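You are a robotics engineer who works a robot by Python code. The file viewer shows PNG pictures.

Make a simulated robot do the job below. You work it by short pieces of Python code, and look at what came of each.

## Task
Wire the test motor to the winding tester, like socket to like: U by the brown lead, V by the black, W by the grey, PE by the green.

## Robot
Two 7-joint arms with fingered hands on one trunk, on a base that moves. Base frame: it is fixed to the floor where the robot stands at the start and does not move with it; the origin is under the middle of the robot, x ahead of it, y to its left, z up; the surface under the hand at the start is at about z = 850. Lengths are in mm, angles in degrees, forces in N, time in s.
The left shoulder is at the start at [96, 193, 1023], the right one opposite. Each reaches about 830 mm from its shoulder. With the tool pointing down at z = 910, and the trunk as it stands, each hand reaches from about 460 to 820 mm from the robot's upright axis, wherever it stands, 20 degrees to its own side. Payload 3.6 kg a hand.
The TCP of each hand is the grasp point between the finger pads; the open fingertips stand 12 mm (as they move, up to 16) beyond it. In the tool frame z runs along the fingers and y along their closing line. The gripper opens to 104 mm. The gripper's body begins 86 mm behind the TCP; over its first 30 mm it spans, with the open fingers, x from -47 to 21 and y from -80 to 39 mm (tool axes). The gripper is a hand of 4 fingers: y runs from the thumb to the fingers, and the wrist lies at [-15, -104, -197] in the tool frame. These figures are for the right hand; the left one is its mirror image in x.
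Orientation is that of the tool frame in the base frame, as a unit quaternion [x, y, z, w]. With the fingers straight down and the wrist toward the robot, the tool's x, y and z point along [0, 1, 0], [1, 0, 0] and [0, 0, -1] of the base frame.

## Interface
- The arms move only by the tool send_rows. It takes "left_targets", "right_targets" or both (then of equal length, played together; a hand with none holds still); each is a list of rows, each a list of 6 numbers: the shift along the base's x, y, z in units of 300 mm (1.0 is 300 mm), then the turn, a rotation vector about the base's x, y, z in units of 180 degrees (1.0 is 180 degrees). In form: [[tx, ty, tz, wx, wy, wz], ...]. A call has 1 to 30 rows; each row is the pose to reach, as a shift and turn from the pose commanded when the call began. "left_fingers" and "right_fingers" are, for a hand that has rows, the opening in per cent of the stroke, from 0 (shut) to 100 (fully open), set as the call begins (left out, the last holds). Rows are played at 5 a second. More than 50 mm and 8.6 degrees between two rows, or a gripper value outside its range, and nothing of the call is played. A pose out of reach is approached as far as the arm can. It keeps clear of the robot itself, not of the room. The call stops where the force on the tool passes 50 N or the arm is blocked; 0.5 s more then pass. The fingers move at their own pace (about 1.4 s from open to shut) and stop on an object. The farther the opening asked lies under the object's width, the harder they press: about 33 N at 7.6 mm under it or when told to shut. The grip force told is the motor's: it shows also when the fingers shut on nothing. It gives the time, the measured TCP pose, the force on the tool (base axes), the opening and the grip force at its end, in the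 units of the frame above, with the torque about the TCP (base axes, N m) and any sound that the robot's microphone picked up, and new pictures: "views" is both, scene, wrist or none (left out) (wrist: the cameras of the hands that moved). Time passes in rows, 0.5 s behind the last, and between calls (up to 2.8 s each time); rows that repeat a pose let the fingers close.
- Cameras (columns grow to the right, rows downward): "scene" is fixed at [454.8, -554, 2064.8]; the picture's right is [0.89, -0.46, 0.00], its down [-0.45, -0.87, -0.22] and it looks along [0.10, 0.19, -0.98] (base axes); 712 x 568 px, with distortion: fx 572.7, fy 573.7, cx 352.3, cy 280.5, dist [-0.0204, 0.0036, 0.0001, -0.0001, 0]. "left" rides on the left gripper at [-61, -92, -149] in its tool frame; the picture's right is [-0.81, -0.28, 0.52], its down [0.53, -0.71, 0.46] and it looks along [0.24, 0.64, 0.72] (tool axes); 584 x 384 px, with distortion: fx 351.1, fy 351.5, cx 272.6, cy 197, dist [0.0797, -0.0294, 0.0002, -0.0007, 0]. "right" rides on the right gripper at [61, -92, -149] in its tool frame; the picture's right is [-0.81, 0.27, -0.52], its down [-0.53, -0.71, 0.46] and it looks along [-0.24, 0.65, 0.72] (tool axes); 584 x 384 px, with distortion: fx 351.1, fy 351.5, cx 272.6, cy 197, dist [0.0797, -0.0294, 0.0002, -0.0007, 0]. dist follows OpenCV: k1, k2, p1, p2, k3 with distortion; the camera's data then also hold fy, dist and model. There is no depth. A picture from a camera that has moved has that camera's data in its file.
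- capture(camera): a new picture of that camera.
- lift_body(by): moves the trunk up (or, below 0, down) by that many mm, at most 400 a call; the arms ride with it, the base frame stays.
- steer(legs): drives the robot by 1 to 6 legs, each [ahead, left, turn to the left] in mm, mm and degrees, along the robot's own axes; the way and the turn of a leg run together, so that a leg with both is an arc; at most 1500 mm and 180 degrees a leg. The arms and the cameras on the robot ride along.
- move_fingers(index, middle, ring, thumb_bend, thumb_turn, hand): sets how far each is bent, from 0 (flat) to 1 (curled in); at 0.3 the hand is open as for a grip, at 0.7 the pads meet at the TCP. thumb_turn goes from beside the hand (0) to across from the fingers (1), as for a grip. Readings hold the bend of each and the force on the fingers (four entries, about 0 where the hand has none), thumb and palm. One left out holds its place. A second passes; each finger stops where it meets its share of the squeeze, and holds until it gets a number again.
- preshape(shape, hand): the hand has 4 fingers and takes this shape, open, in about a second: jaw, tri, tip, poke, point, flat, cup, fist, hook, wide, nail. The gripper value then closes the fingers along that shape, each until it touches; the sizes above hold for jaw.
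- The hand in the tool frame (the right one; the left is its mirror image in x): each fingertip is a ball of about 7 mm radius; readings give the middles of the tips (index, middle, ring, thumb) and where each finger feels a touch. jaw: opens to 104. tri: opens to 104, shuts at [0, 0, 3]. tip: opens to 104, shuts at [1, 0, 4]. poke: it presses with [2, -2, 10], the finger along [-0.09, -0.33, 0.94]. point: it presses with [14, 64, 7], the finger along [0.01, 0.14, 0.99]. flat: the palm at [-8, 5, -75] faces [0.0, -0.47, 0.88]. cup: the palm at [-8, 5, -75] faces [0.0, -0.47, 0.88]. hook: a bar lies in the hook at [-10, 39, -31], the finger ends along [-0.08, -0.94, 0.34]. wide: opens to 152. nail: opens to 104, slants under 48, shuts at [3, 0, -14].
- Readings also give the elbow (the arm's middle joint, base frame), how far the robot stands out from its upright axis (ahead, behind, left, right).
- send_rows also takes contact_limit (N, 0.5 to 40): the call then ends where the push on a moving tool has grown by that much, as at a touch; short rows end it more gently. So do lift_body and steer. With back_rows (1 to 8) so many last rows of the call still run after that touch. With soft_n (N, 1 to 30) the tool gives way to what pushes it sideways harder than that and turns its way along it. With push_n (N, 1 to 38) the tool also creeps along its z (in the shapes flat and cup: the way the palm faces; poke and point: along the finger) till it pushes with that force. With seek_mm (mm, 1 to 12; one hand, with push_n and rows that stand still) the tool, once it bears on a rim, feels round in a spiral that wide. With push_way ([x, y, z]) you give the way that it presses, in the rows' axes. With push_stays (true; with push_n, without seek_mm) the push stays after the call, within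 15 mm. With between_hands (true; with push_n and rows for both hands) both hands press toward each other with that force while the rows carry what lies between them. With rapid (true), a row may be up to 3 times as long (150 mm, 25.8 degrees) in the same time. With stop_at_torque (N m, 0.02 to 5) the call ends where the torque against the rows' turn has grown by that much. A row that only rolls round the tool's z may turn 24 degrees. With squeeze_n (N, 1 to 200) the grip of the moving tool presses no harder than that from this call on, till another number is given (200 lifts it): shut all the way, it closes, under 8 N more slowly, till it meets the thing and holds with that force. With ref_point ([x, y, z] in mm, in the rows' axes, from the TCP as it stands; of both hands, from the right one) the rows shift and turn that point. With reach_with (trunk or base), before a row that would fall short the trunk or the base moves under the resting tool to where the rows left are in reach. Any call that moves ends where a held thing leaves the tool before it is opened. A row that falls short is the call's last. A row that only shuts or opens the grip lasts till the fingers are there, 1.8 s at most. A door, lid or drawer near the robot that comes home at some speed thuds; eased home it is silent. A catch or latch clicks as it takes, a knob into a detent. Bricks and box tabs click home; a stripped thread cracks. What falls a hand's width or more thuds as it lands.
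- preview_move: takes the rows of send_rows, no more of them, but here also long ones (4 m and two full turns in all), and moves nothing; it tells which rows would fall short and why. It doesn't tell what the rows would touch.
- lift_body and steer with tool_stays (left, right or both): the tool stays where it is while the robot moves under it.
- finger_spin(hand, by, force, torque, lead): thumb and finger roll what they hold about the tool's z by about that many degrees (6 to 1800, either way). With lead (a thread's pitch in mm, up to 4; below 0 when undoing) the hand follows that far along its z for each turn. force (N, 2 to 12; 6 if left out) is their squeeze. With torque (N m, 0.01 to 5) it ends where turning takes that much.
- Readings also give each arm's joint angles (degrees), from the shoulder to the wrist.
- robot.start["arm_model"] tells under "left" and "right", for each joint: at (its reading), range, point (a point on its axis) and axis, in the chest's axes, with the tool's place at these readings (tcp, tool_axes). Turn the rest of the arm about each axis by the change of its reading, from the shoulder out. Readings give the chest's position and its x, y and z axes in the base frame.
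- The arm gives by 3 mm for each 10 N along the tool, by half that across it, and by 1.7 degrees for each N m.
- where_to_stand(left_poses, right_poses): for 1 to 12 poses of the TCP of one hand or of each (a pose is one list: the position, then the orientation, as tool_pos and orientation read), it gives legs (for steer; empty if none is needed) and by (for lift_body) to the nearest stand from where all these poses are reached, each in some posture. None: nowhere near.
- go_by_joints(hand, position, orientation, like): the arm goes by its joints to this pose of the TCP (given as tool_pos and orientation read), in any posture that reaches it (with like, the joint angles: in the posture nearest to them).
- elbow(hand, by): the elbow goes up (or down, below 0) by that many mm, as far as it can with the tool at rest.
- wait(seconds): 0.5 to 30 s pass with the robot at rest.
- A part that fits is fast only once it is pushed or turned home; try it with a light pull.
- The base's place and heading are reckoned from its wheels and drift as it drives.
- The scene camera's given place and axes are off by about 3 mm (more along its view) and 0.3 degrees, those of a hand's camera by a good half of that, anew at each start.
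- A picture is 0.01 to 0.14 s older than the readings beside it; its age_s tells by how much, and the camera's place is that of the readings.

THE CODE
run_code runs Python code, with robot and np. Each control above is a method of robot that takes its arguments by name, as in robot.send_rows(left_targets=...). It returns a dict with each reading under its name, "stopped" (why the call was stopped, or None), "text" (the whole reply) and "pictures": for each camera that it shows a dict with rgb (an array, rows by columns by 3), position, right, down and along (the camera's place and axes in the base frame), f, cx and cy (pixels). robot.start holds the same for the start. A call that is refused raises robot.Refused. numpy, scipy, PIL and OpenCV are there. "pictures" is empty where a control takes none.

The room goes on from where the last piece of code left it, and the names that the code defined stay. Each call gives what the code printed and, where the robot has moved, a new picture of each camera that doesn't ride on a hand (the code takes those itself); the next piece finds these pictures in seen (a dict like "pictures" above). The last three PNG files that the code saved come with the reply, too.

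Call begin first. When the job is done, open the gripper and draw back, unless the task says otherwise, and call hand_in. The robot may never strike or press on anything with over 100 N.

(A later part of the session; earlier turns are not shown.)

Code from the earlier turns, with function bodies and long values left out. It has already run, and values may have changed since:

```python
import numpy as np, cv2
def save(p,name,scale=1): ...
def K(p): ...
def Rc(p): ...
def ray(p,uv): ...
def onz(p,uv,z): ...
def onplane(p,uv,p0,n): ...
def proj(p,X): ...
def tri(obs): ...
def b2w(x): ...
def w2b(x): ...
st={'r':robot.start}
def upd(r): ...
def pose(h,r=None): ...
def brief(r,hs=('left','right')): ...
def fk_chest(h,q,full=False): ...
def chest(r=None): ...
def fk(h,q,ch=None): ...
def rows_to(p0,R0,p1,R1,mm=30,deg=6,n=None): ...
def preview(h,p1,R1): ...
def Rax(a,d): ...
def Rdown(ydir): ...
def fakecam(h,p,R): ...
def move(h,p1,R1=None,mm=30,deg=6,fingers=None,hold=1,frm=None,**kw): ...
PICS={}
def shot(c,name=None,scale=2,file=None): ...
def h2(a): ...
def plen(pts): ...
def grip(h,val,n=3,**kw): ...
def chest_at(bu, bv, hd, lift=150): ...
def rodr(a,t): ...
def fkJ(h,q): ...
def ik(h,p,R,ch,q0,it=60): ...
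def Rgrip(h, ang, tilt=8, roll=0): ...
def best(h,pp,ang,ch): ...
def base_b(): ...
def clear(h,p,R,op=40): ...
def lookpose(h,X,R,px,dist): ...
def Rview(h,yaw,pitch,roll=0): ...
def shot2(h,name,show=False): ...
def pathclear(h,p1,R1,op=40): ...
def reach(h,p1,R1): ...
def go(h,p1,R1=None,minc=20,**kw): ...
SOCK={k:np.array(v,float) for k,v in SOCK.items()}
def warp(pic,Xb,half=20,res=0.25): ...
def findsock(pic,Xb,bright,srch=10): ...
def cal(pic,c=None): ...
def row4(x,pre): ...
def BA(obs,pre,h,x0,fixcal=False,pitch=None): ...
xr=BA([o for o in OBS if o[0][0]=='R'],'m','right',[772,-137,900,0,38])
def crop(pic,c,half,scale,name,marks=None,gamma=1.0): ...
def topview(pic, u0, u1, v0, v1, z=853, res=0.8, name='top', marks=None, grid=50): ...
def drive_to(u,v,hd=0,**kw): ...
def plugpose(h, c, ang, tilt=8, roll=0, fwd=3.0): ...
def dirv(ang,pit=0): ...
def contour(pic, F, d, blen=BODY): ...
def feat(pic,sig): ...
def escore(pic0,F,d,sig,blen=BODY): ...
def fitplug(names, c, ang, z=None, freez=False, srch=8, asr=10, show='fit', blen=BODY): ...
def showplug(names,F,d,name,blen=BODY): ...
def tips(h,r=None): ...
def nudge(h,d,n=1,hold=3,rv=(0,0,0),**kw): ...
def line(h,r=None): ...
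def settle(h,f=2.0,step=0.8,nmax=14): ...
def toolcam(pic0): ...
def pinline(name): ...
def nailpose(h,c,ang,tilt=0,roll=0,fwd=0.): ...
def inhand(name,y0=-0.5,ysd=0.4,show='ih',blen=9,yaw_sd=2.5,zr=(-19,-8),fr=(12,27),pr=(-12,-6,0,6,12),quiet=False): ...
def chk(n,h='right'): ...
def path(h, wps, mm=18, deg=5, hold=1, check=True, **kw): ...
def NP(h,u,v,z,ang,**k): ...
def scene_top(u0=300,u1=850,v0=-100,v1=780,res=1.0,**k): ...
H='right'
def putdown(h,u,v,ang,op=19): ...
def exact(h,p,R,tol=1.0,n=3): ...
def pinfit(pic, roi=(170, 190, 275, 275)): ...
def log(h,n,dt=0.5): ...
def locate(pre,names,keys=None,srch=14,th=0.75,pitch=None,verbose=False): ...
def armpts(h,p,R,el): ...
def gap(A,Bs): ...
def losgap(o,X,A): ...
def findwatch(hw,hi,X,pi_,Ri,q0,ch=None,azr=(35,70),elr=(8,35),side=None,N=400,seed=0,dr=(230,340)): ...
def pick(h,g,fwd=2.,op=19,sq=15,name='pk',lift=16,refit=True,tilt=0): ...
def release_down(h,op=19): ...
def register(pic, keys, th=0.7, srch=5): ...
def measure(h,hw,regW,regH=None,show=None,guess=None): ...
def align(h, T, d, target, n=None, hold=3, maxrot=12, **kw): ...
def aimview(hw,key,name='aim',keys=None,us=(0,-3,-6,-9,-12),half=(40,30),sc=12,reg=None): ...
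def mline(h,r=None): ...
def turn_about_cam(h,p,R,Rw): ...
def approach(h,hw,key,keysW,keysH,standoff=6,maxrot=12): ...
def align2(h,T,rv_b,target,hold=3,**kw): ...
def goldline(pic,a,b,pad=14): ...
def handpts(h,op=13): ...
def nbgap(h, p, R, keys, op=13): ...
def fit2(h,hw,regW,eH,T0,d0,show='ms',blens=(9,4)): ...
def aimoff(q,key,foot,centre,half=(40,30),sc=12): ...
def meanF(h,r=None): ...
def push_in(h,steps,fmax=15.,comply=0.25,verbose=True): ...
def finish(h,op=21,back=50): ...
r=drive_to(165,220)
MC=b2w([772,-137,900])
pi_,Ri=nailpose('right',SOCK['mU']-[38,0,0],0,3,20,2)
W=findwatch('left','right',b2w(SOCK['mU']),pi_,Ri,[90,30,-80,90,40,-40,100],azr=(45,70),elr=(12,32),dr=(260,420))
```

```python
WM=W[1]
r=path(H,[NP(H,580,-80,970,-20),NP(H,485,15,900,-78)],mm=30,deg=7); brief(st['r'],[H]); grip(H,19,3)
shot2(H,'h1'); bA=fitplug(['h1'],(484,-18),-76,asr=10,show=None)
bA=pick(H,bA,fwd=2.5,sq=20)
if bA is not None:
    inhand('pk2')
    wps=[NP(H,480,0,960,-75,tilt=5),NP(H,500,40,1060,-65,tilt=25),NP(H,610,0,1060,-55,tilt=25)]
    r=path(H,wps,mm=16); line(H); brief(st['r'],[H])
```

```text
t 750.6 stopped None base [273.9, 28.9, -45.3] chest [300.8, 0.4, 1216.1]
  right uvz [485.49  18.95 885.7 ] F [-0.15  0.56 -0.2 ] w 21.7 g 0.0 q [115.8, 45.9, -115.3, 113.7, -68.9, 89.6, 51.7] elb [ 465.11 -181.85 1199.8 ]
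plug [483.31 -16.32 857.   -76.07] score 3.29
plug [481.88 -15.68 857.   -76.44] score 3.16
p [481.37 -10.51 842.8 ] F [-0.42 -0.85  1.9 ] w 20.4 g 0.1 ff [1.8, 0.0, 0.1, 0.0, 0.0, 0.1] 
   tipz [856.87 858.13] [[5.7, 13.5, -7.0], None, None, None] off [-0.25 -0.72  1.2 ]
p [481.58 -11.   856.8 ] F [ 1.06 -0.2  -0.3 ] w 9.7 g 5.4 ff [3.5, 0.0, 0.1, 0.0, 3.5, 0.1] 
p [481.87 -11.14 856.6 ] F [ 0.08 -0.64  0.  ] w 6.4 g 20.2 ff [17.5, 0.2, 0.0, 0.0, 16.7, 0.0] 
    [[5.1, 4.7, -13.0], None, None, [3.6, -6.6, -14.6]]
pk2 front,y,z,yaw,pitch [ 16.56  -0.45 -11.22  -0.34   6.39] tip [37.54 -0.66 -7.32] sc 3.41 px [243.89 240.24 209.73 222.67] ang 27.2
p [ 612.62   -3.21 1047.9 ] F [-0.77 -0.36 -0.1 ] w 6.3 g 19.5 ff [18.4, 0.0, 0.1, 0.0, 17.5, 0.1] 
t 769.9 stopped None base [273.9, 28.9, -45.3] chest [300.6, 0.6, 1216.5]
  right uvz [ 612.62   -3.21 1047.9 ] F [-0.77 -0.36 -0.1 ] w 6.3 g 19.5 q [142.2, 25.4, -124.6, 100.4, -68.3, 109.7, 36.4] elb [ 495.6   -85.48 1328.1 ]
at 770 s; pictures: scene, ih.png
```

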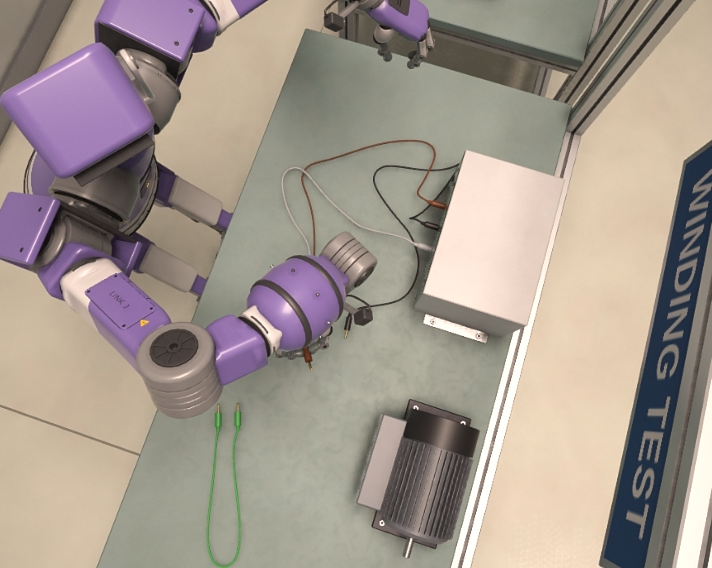

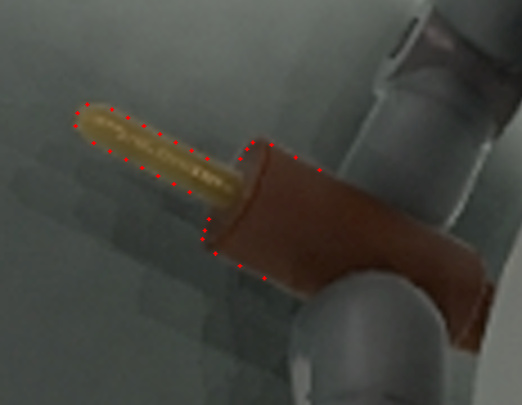

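```python
wps=[NP(H,640,-120,990,-45,tilt=15),NP(H,660,-220,930,-30,tilt=3,roll=10),NP(H,690,-162,901,0,tilt=3,roll=20)]
print([clear(H,*w) for w in wps])
r=path(H,wps,mm=14); line(H); brief(st['r'],[H])
pW,RW=WM[1],WM[2]
r=go('left',b2w([640,250,1080]),RW); r=r and go('left',pW,RW); brief(st['r'])
if r: regW,eH,T,d,gs=approach(H,'left','mU',['mPE','mW','mU','mV'],['mW','mU','mV']); save(PICS['wW'],'wW.png',2)
```

```text
[(np.float64(104.7), (7, 2)), (np.float64(68.7), (0, 0)), (np.float64(33.0), (2, 0))]
p [ 686.93 -156.15  887.  ] F [ 0.49  0.36 -0.1 ] w 6.2 g 19.5 ff [18.3, 0.0, 0.1, 0.0, 17.3, 0.0] 
t 775.7 stopped None base [273.9, 28.9, -45.3] chest [302.2, 0.7, 1210.2]
  right uvz [ 686.93 -156.15  887.  ] F [ 0.49  0.36 -0.1 ] w 6.2 g 19.5 q [124.8, 59.0, -121.0, 90.4, -101.6, 73.8, -54.9] elb [ 412.65 -231.52 1215.7 ]
NOT MOVED left [ 640.  250. 1080.] clear 142.9 left hand would fall short: row 7 (row 7: joint 4 at its end (1 is at the shoulder); short by 22.0 mm and 5.0 degrees; another posture of the arm reaches the last pose; with reach_with the robot looks for a place from which the rows are in reach)
left fingertips at the last pose, as now bent (base frame): [[618.0, -300.0, 1086.0], [635.0, -299.0, 1091.0], [638.0, -242.0, 1125.0], [631.0, -266.0, 1066.0]]
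t 775.7 stopped None base [273.9, 28.9, -45.3] chest [302.2, 0.7, 1210.2]
  left uvz [ 614.32  522.42 1174.1 ] F [-0.01  0.71  0.9 ] w 26.3 g 0.0 q [92.4, 62.4, -24.3, 121.5, 68.9, -113.4, 47.7] elb [ 383.41  680.64 1165.9 ]
  right uvz [ 686.93 -156.15  887.  ] F [ 0.49  0.36 -0.1 ] w 6.2 g 19.5 q [124.8, 59.0, -121.0, 90.4, -101.6, 73.8, -54.9] elb [ 412.65 -231.52 1215.7 ]
at 776 s; pictures: scene
```

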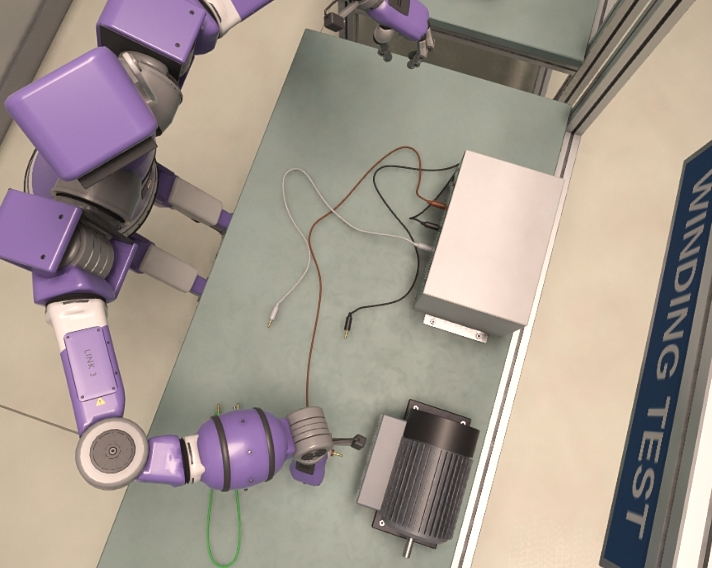

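```python
def tryroute(h,wps,minc=25):
    for p,R in wps:
        if go(h,p,R,minc=minc) is None: return False
    return True
ok=tryroute('left',[(b2w([735,300,1140]),RW),(b2w([725,80,1050]),RW),(pW,RW)]); brief(st['r'])
if ok: regW,eH,T,d,gs=approach(H,'left','mU',['mPE','mW','mU','mV'],['mW','mU','mV']); save(PICS['wW'],'wW.png',2)
```

```text
t 782.2 stopped None base [273.9, 28.9, -45.3] chest [301.9, 0.8, 1212.8]
  left uvz [738.01  27.37 949.2 ] F [-0.5   0.63  0.2 ] w 26.3 g 0.1 q [66.1, 3.3, -60.8, 91.5, -5.1, -43.9, 26.0] elb [446.37 401.73 978.7 ]
  right uvz [ 686.51 -156.3   887.2 ] F [-0.78  0.21  0.2 ] w 6.4 g 20.3 q [124.3, 58.8, -121.1, 90.2, -101.6, 73.5, -54.8] elb [ 413.69 -228.33 1220.6 ]
  reg left [('mPE', 0.96), ('mW', 0.97), ('mU', 0.97), ('mV', 0.97)] [-0.63 -0.22 -3.72  0.18  0.06 -0.  ] 6.9
  reg right [('mW', 0.97), ('mU', 0.97), ('mV', 0.91)] [-0.62 -0.59  0.58  0.04 -0.02 -0.03] 0.9
Traceback (most recent call last):
  File "code107", line 7, in <module>
    if ok: regW,eH,T,d,gs=approach(H,'left','mU',['mPE','mW','mU','mV'],['mW','mU','mV']); save(PICS['wW'],'wW.png',2)
                          ~~~~~~~~^^^^^^^^^^^^^^^^^^^^^^^^^^^^^^^^^^^^^^^^^^^^^^^^^^^^^^^
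  File "code80", line 5, in approach
    m=measure(h,hw,regW,eH,'ms')
  File "code66", line 45, in measure
    ims=[crop(q,(l[0]+l[1])/2,(58,45),4.5,None,list(l)+list(proj(q,[T]))+list(proj(q,[b2w(v) for v in SOCK.values()])),0.8)[0] for q,l in zip((qh,qw),L)]
         ~~~~^^^^^^^^^^^^^^^^^^^^^^^^^^^^^^^^^^^^^^^^^^^^^^^^^^^^^^^^^^^^^^^^^^^^^^^^^^^^^^^^^^^^^^^^^^^^^^^^^^^^^^^^^^^^^^
  File "code24", line 10, in crop
    q=M@np.r_[m,1]; cv2.circle(out,(int(round(q[0]*8)),int(round(q[1]*8))),12,(255,0,0),-1,cv2.LINE_AA,3)
                    ~~~~~~~~~~^^^^^^^^^^^^^^^^^^^^^^^^^^^^^^^^^^^^^^^^^^^^^^^^^^^^^^^^^^^^^^^^^^^^^^^^^^^
cv2.error: OpenCV(4.12.0) :-1: error: (-5:Bad argument) in function 'circle'
> Overload resolution failed:
>  - Can't parse 'center'. Sequence item with index 0 has a wrong type
>  - Can't parse 'center'. Sequence item with index 0 has a wrong type
at 783 s; pictures: scene
```

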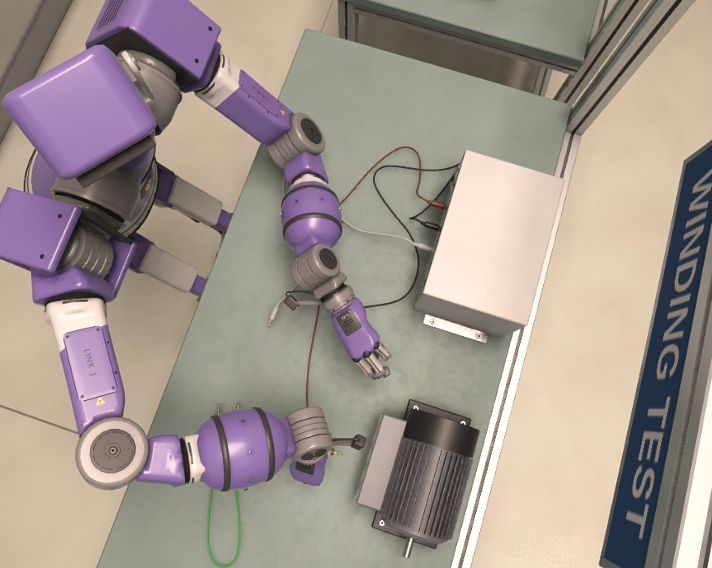

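```python
_crop=crop
def crop(pic,c,half,scale,name,marks=None,gamma=1.0):
    if marks is not None: marks=[m for m in marks if np.all(np.abs(m)<2000)]
    return _crop(pic,c,half,scale,name,marks,gamma)
regW,eH,T,d,gs=approach(H,'left','mU',['mPE','mW','mU','mV'],['mW','mU','mV']); save(PICS['wW'],'wW.png',2)
T2,d2=fit2(H,'left',regW,eH,T,d)
```

```text
reg left [('mPE', 0.96), ('mW', 0.97), ('mU', 0.97), ('mV', 0.97)] [-0.53 -0.23 -3.71  0.17  0.06 -0.01] 6.7
  reg right [('mW', 0.97), ('mU', 0.97), ('mV', 0.91)] [-0.62 -0.62  0.59  0.03 -0.02 -0.02] 0.9
  tip [ 723.49 -154.91  902.91] yaw 8.7 pitch 2.2 in tool [ 37.77  -6.24 -12.54] [ 0.99 -0.14  0.07] sin 0.86 w tip res [ 0.4  -0.27]
  off [-49.25   6.76   2.12]
   8.42 [ 723.94 -155.04  902.72    6.29    0.42]
   8.42 [ 723.94 -155.04  902.73    6.28    0.44]
   8.42 [ 723.95 -155.04  902.72    6.28    0.44]
   8.42 [ 723.94 -155.04  902.73    6.29    0.46]
at 784 s; pictures: scene, wW.png, ms.png
```

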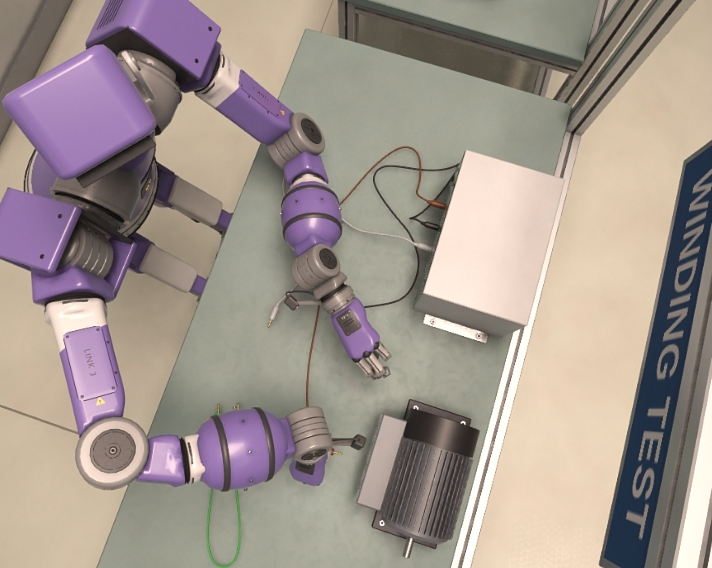

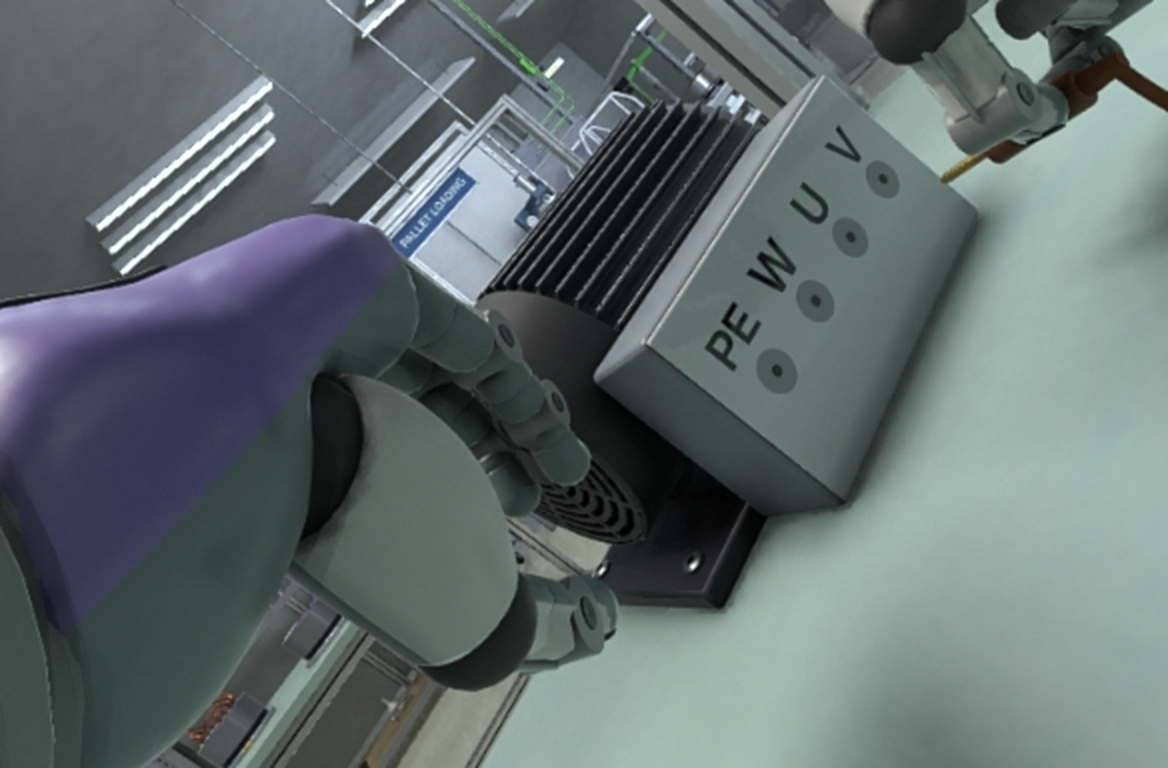

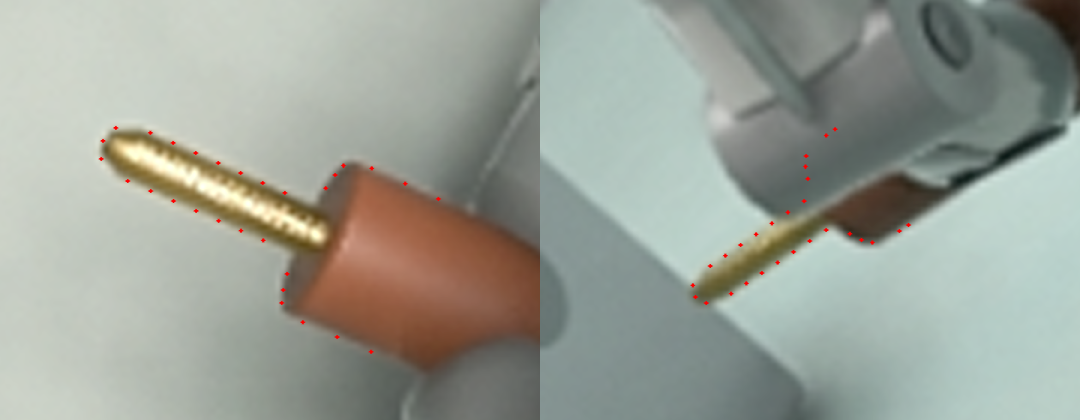

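```python
def recheck(h,hw,regW,eH,gs,T0,d0):
    # the fingers may have wandered while I was computing: compare the pin in the hand's own picture
    ph=robot.capture(camera=h)['pictures'][h]; ph['hand']=h; return pinfit(ph)
print(pinfit(PICS['wH']),recheck(H,'left',regW,eH,gs,T2,d2))
r=align2(H,T2,[0,0.4,-6.3],SOCK['mU']-[5,0,0],contact_limit=3); line(H); print(clear(H,*pose(H)))
q=aimview('left','mU',keys=['mPE','mW','mU'],us=(0,-2.5,-5,-7.5,-10)); shot2(H,'wR2',True);
```

```text
(array([206.69, 228.77]), array([275.03, 256.45]), np.float64(22.053783488535544)) (array([206.68, 228.8 ]), array([275.35, 256.67]), np.float64(22.08607992877891))
p [ 730.09 -159.45  885.8 ] F [-0.63 -0.22 -0.1 ] w 6.2 g 19.9 ff [17.1, 0.0, 0.0, 0.0, 17.0, 0.0] 
(np.float64(25.2), (10, 2))
  reg left [('mPE', 0.95), ('mW', 0.88), ('mU', 0.76)] [-0.23 -0.4  -2.79  0.14  0.06 -0.01] 5.6
at 787 s; pictures: scene, aim.png, wR2.png
```

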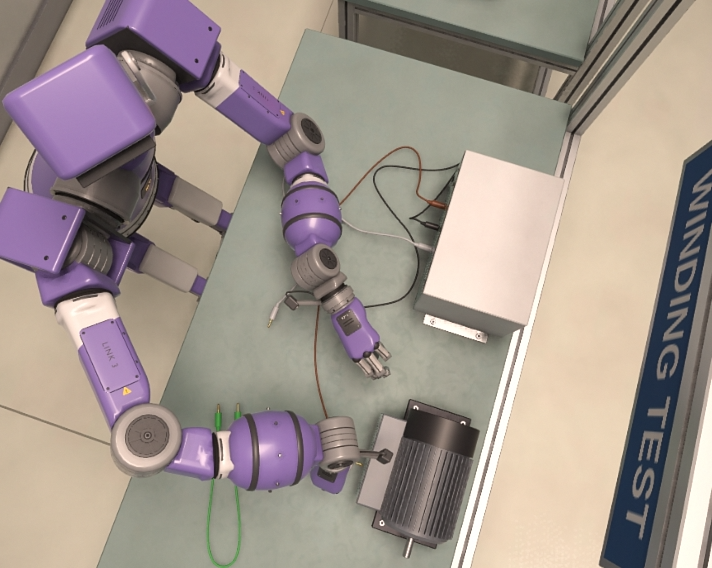

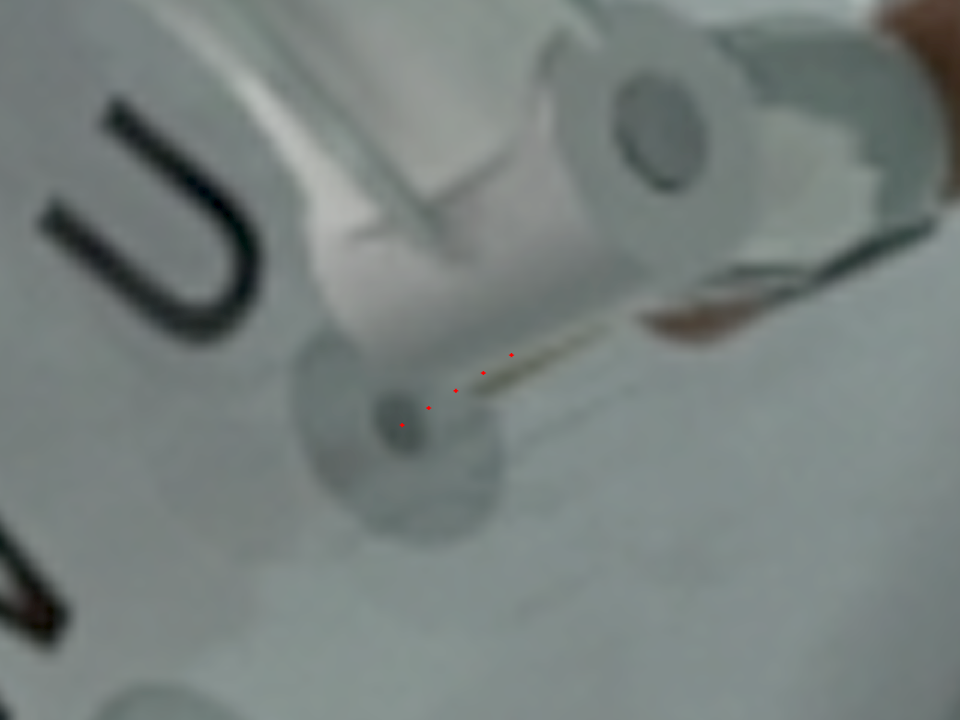

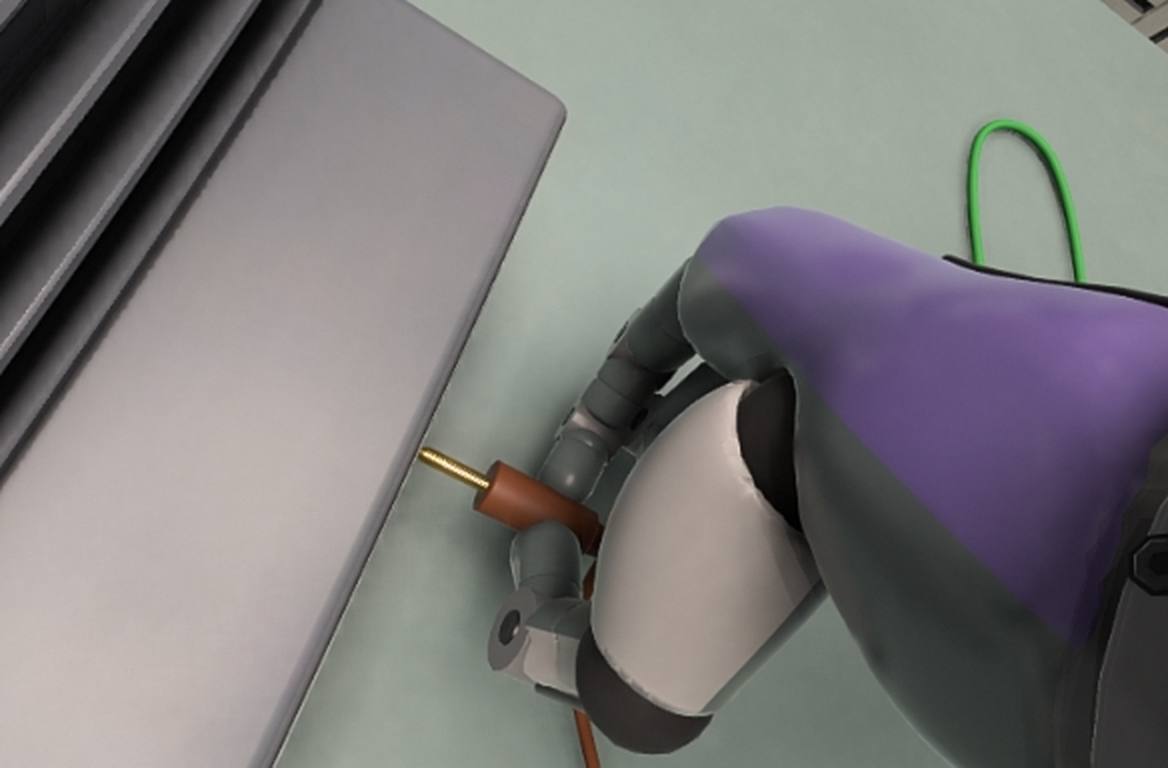

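```python
def tippx(pic): return goldline(pic,np.array([236.,240]),np.array([210.,224]),pad=10)[1]
a,b=tippx(PICS['wH']),tippx(PICS['wR2']); print(a,b)
if np.linalg.norm(a-b)<2:
    s=push_in(H,[[3,0,0]]+[[2,0,0]]*3,fmax=4.5)
    if -meanF(H)[0]<3: s=push_in(H,[[2,0,0]]*6+[[1.3,0,0]]*9,fmax=16); print(s)
```

```text
[207.27 228.07] [209.41 225.19]
at 787 s; pictures: none, as the robot has not moved
```

```python
def wander(h,a,b,Tt):
    # shift of the tip (bench axes) between two own-camera pixels, taken as level
    p,R=pose(h); fc=fakecam(h,p,R); z=(p+R@Tt)[2]; return w2b(onz(fc,b,z)-onz(fc,a,z))
ph=shot2(H,'wR3'); b=tippx(ph); dl=wander(H,a,b,gs[1]); print(b,dl)
r=nudge(H,[1,-dl[1],0],hold=2); ph=shot2(H,'wR3'); print(tippx(ph))
q=aimview('left','mU',reg=q,us=(0,-2.5,-5,-7.5,-10))
```

```text
[209.25 225.17] [-0.28 -1.57  0.  ]
[211.43 226.15]
at 789 s; pictures: scene, aim.png
```

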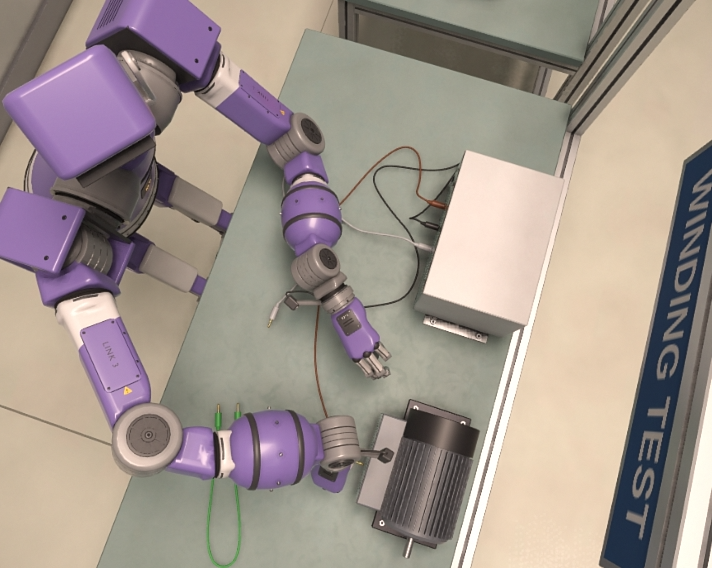

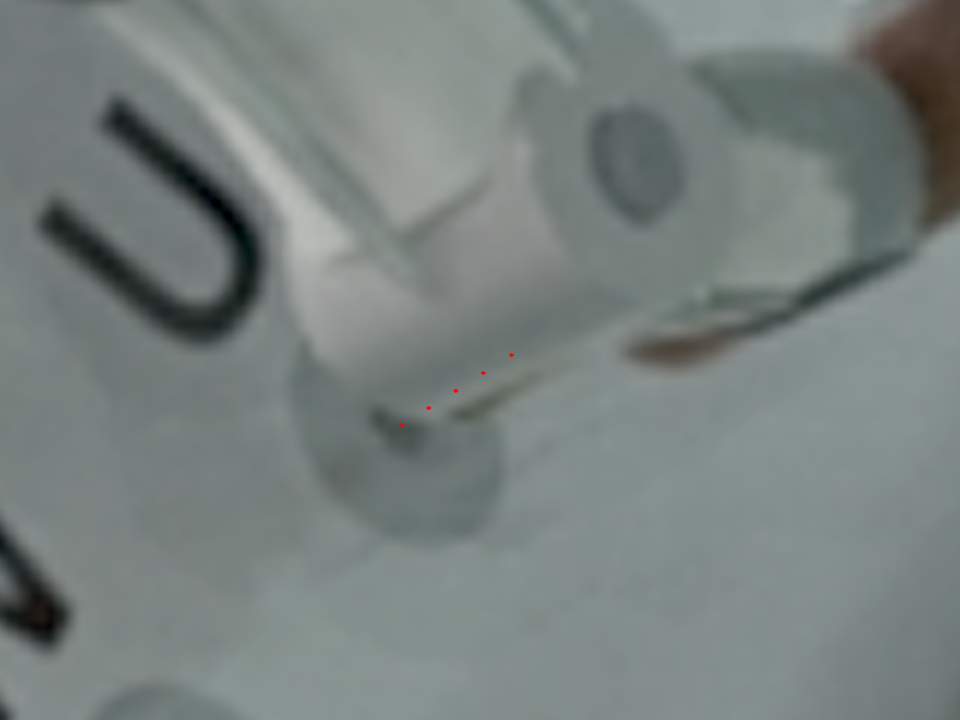

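```python
s=push_in(H,[[2,0,0]]*4,fmax=3.5)
if -meanF(H)[0]<2.5: s=push_in(H,[[2,0,0]]*6+[[1.3,0,0]]*9,fmax=16); print(s)
```

```text
[2. 0. 0.] p [ 733.97 -157.65  887.7 ] F [-0.17 -0.26 -0.31] T [ 0.03 -0.01 -0.03] w 6.2 g 20.2 
[4. 0. 0.] p [ 735.73 -157.    886.3 ] F [ 0.4  -0.12 -0.2 ] T [-0.01 -0.01  0.05] w 6.2 g 20.0 
[6. 0. 0.] p [ 735.6  -158.55  886.1 ] F [-3.91  0.04  0.  ] T [-0.03 -0.09 -0.04] w 6.2 g 20.0
at 791 s; pictures: scene
```

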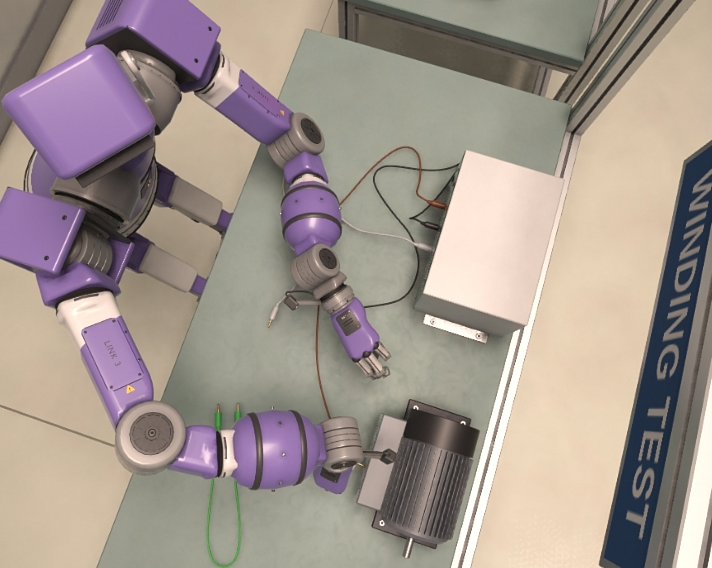

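```python
r=nudge(H,[-5,0,0],n=2,hold=2); mline(H)
p,R=pose(H)
W=findwatch('left','right',b2w(SOCK['mU']),p,R,st['r']['left_joint angles'],azr=(63,70),elr=(12,28),dr=(250,330),N=320)
```

```text
p [ 732.4  -155.97  887.2 ] Fm [ 0.16  0.06 -0.1 ] w 6.2 g 19.9 tips [4.0, 9.1, -13.9] [3.8, -12.2, -16.0] touch [[4.2, 4.8, -14.7], None, None, [3.6, -6.7, -14.3]] [] 
worker [ 109.81   52.37 -100.28   75.25 -105.66   81.75  -56.84] 0 33 [ 442.27 -205.96 1180.07] (np.float64(23.1), (10, 2))
[ 763.84   -7.87 1005.16] [ 82.   8. -73.  72.  10.   7.  21.] (64, 14, 324, array([480., 248.]), 59, np.float64(54.0), 31)
[723.12 -37.82 986.17] [100.   7. -97.  72.  13.  13.  10.] (65, 12, 325, array([391., 264.]), 54, np.float64(57.4), 30)
[778.96   2.75 995.63] [ 83.   9. -73.  74.  14.  -2.  20.] (64, 16, 324, array([479., 205.]), 72, np.float64(41.7), 32)
[771.94  -2.74 975.94] [ 97.   9. -92.  70.  29.   3.  13.] (66, 14, 329, array([404., 185.]), 73, np.float64(43.5), 32)
[763.72  -1.43 960.44] [ 95.   8. -90.  74.  33.  -8.   4.] (63, 14, 329, array([366., 164.]), 80, np.float64(42.3), 31)
at 792 s; pictures: scene
```

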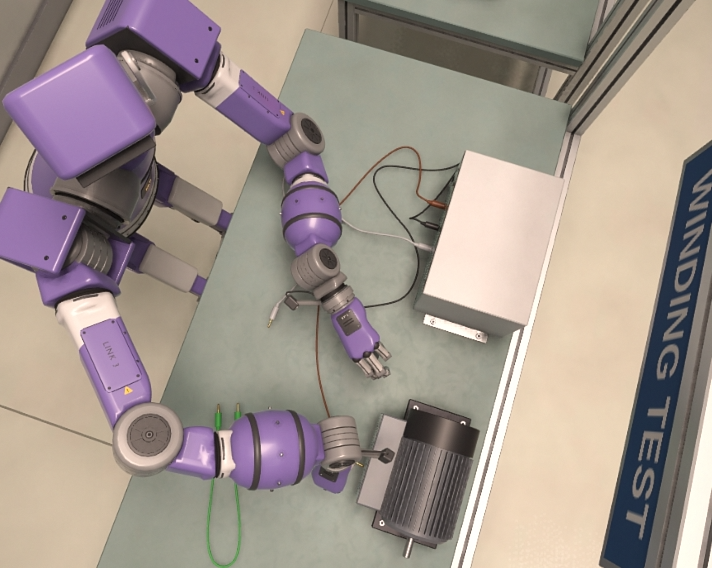

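```python
pW,RW=W[4][1],W[4][2]; print(w2b(pW+RW@np.array([15,-104,-197.])))
ok=tryroute('left',[(pW,RW)]); brief(st['r'],['left'])
shot2('left','wW',True); q=aimview('left','mU',keys=['mPE','mW','mU','mV'],us=(0,-2.5,-5,-7.5,-10)); shot2(H,'wR3'); print(tippx(PICS['wR3']))
```

```text
[ 659.97  174.11 1051.39]
t 793.9 stopped None base [273.9, 28.9, -45.3] chest [301.9, 0.7, 1212.8]
  left uvz [762.5   -0.06 960.2 ] F [-0.35 -0.5  -0.3 ] w 26.3 g 0.1 q [95.3, 8.6, -90.2, 74.9, 30.4, -8.4, 7.1] elb [ 522.58  429.05 1100.3 ]
  reg left [('mPE', 0.96), ('mW', 0.84), ('mU', 0.82)] [-0.17 -0.51 -1.03  0.2  -0.03 -0.06] 4.5
[216.84 225.16]
at 795 s; pictures: scene, wW.png, aim.png
```

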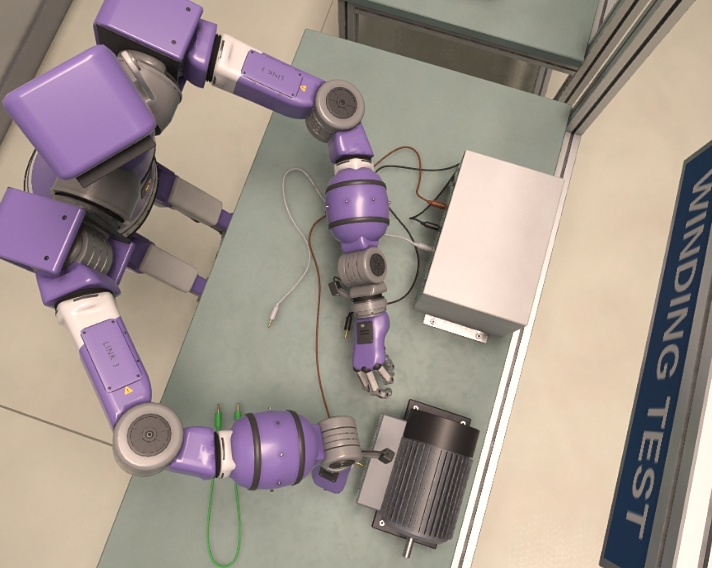

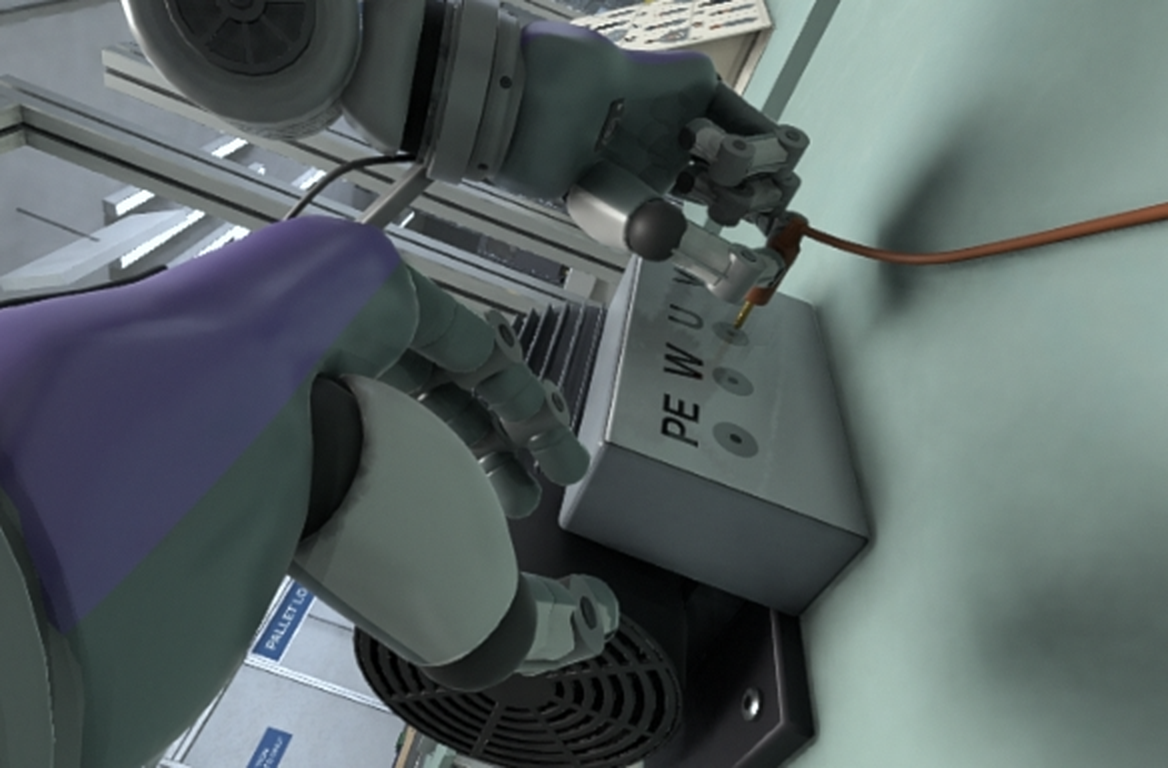

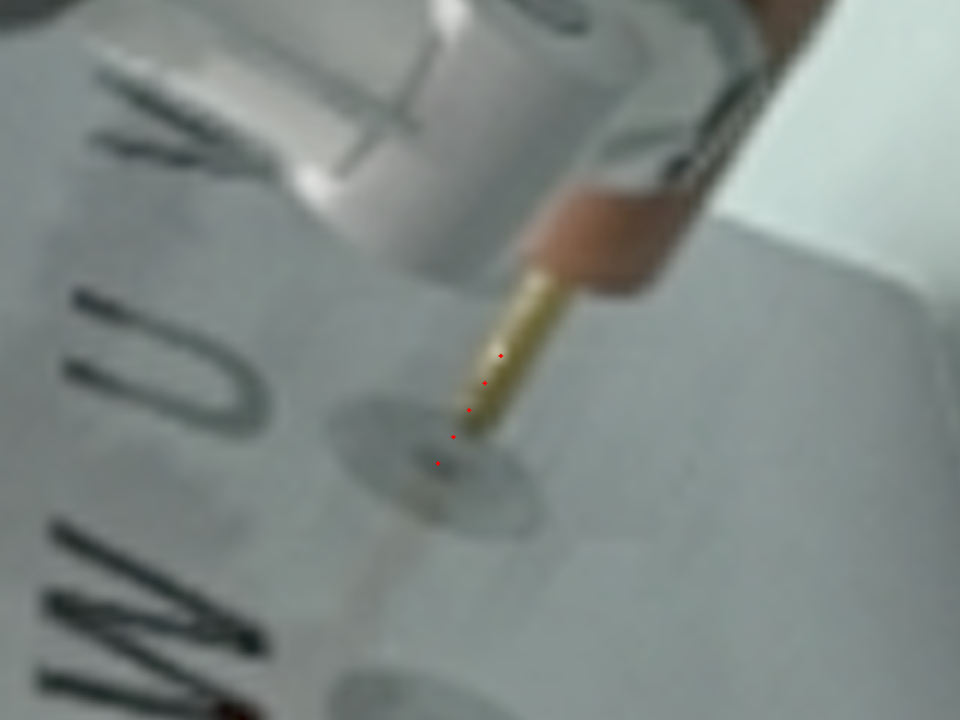

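```python
import inspect, types
fs=[k for k,v in globals().items() if isinstance(v,types.FunctionType)]
print(fs)
print(aimoff(q,'mU',(442,473),(436,465)))
```

```text
['save', 'K', 'Rc', 'ray', 'onz', 'onplane', 'proj', 'tri', 'b2w', 'w2b', 'upd', 'pose', 'brief', 'least_squares', 'fk_chest', 'chest', 'fk', 'rows_to', 'preview', 'Rax', 'Rdown', 'fakecam', 'move', 'shot', 'h2', 'plen', 'grip', 'chest_at', 'rodr', 'fkJ', 'ik', 'Rgrip', 'best', 'base_b', 'map_coordinates', 'minimize', 'handpts', 'clear', 'lookpose', 'Rview', 'shot2', 'pathclear', 'reach', 'go', 'warp', 'findsock', 'cal', 'row4', 'BA', 'crop', 'topview', 'drive_to', 'plugpose', 'gaussian_filter', 'dirv', 'contour', 'feat', 'escore', 'fitplug', 'showplug', 'tips', 'nudge', 'line', 'settle', 'toolcam', 'inhand', 'pinline', 'nailpose', 'chk', 'path', 'NP', 'scene_top', 'putdown', 'pick', 'exact', 'pinfit', 'log', 'locate', 'armpts', 'gap', 'losgap', 'findwatch', 'release_down', 'goldline', 'register', 'measure', 'align', 'aimview', 'mline', 'turn_about_cam', 'approach', 'align2', 'push_in', 'finish', 'nbgap', 'fit2', 'aimoff', 'meanF', 'tryroute', '_crop', 'recheck', 'tippx', 'wander']
[ 0.    0.87 -0.46]
at 795 s; pictures: none, as the robot has not moved
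```

```python
r=nudge(H,[0,-0.87,0.5]); line(H)
q=aimview('left','mU',keys=['mPE','mW','mU','mV'],us=(0,-3,-6))
```

```text
p [ 732.84 -158.08  886.9 ] F [0.28 0.43 0.  ] w 6.0 g 19.3 ff [19.1, 0.0, 0.1, 0.0, 18.4, 0.0] 
  reg left [('mPE', 0.95), ('mW', 0.83), ('mU', 0.81)] [-0.14 -0.51 -1.04  0.18 -0.04 -0.07] 4.6
at 796 s; pictures: scene, aim.png
```

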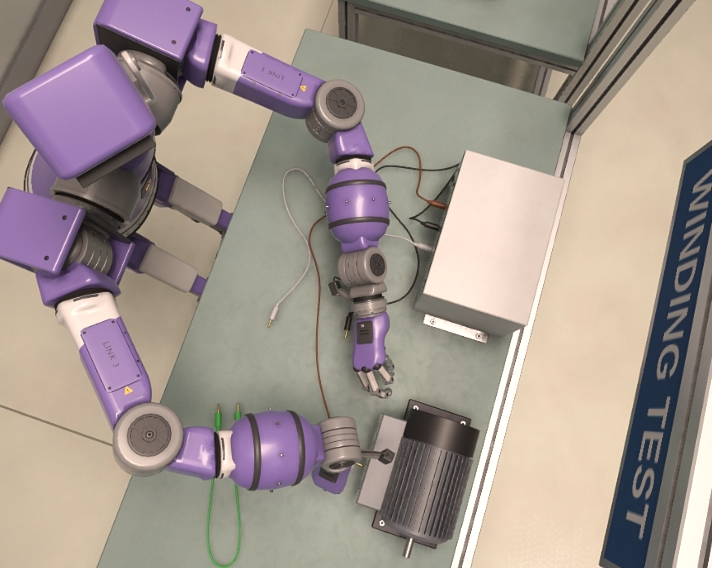

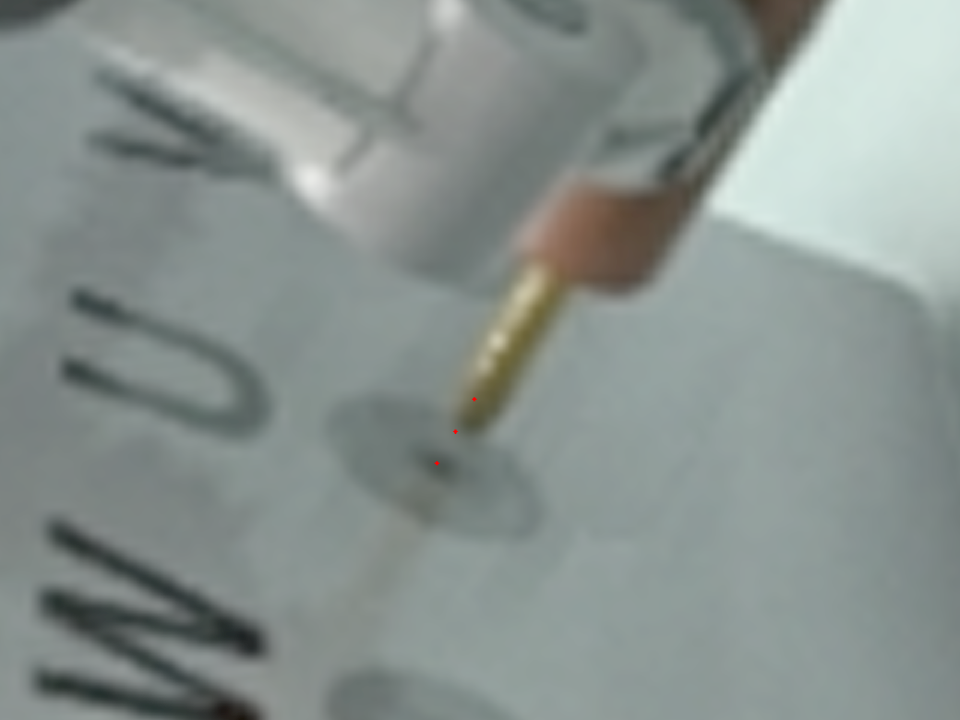

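```python
o=aimoff(q,'mU',(445,466),(436,465)); print(o)
r=nudge(H,[0,-o[1],-o[2]]); line(H)
s=push_in(H,[[1.5,0,0]]*4,fmax=3.5)
q=aimview('left','mU',us=(0,-3,-6),reg=q)
```

```text
[ 0.   -0.36 -0.74]
p [ 732.91 -158.3   887.6 ] F [-0.15  0.71  0.4 ] w 6.0 g 20.0 ff [19.0, 0.0, 0.0, 0.0, 18.5, 0.0] 
[1.5 0.  0. ] p [ 734.97 -159.62  887.  ] F [-0.13 -0.33 -0.56] T [-0.    0.03 -0.02] w 6.0 g 20.0 
[3. 0. 0.] p [ 735.45 -157.71  888.7 ] F [-0.    0.18 -0.1 ] T [ 0.01  0.01 -0.03] w 6.0 g 19.9 
[4.5 0.  0. ] p [ 735.95 -157.77  887.9 ] F [-0.52 -0.05 -0.24] T [-0.01 -0.01 -0.02] w 5.9 g 19.5 
[6. 0. 0.] p [ 737.43 -157.69  888.2 ] F [ 0.26  0.39 -0.17] T [-0.    0.01  0.  ] w 5.9 g 19.7
at 800 s; pictures: scene, aim.png
```

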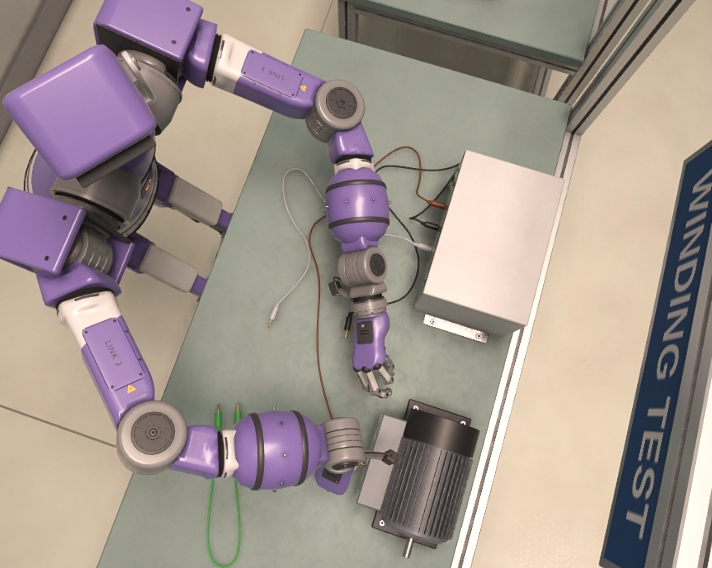

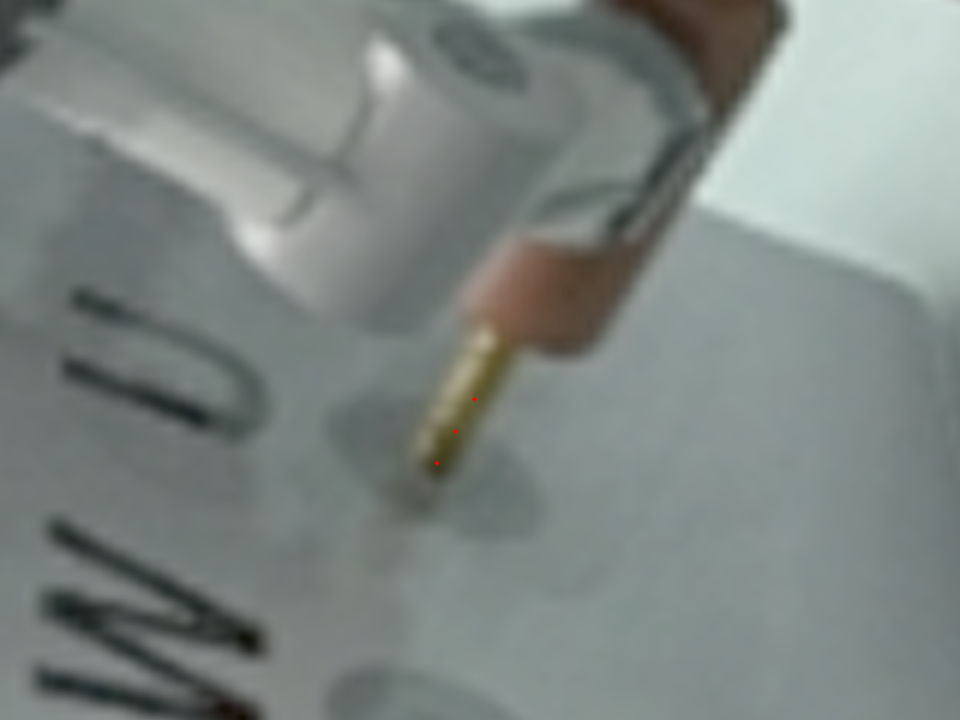

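```python
s=push_in(H,[[1.5,0,0]]*3,fmax=3.5)
q=aimview('left','mU',us=(0,-3,-6),reg=q)
```

```text
[1.5 0.  0. ] p [ 739.56 -158.52  887.7 ] F [-0.72  0.25 -0.05] T [ 0.   -0.03  0.01] w 5.9 g 20.1 
[3. 0. 0.] p [ 741.59 -156.45  888.4 ] F [-1.88 -0.43 -0.22] T [ 0.02 -0.02 -0.01] w 5.9 g 20.4 
[4.5 0.  0. ] p [ 741.4 -158.5  888.1] F [-3.52 -0.03 -0.25] T [ 0.03 -0.06 -0.06] w 5.9 g 19.7
at 802 s; pictures: scene, aim.png
```

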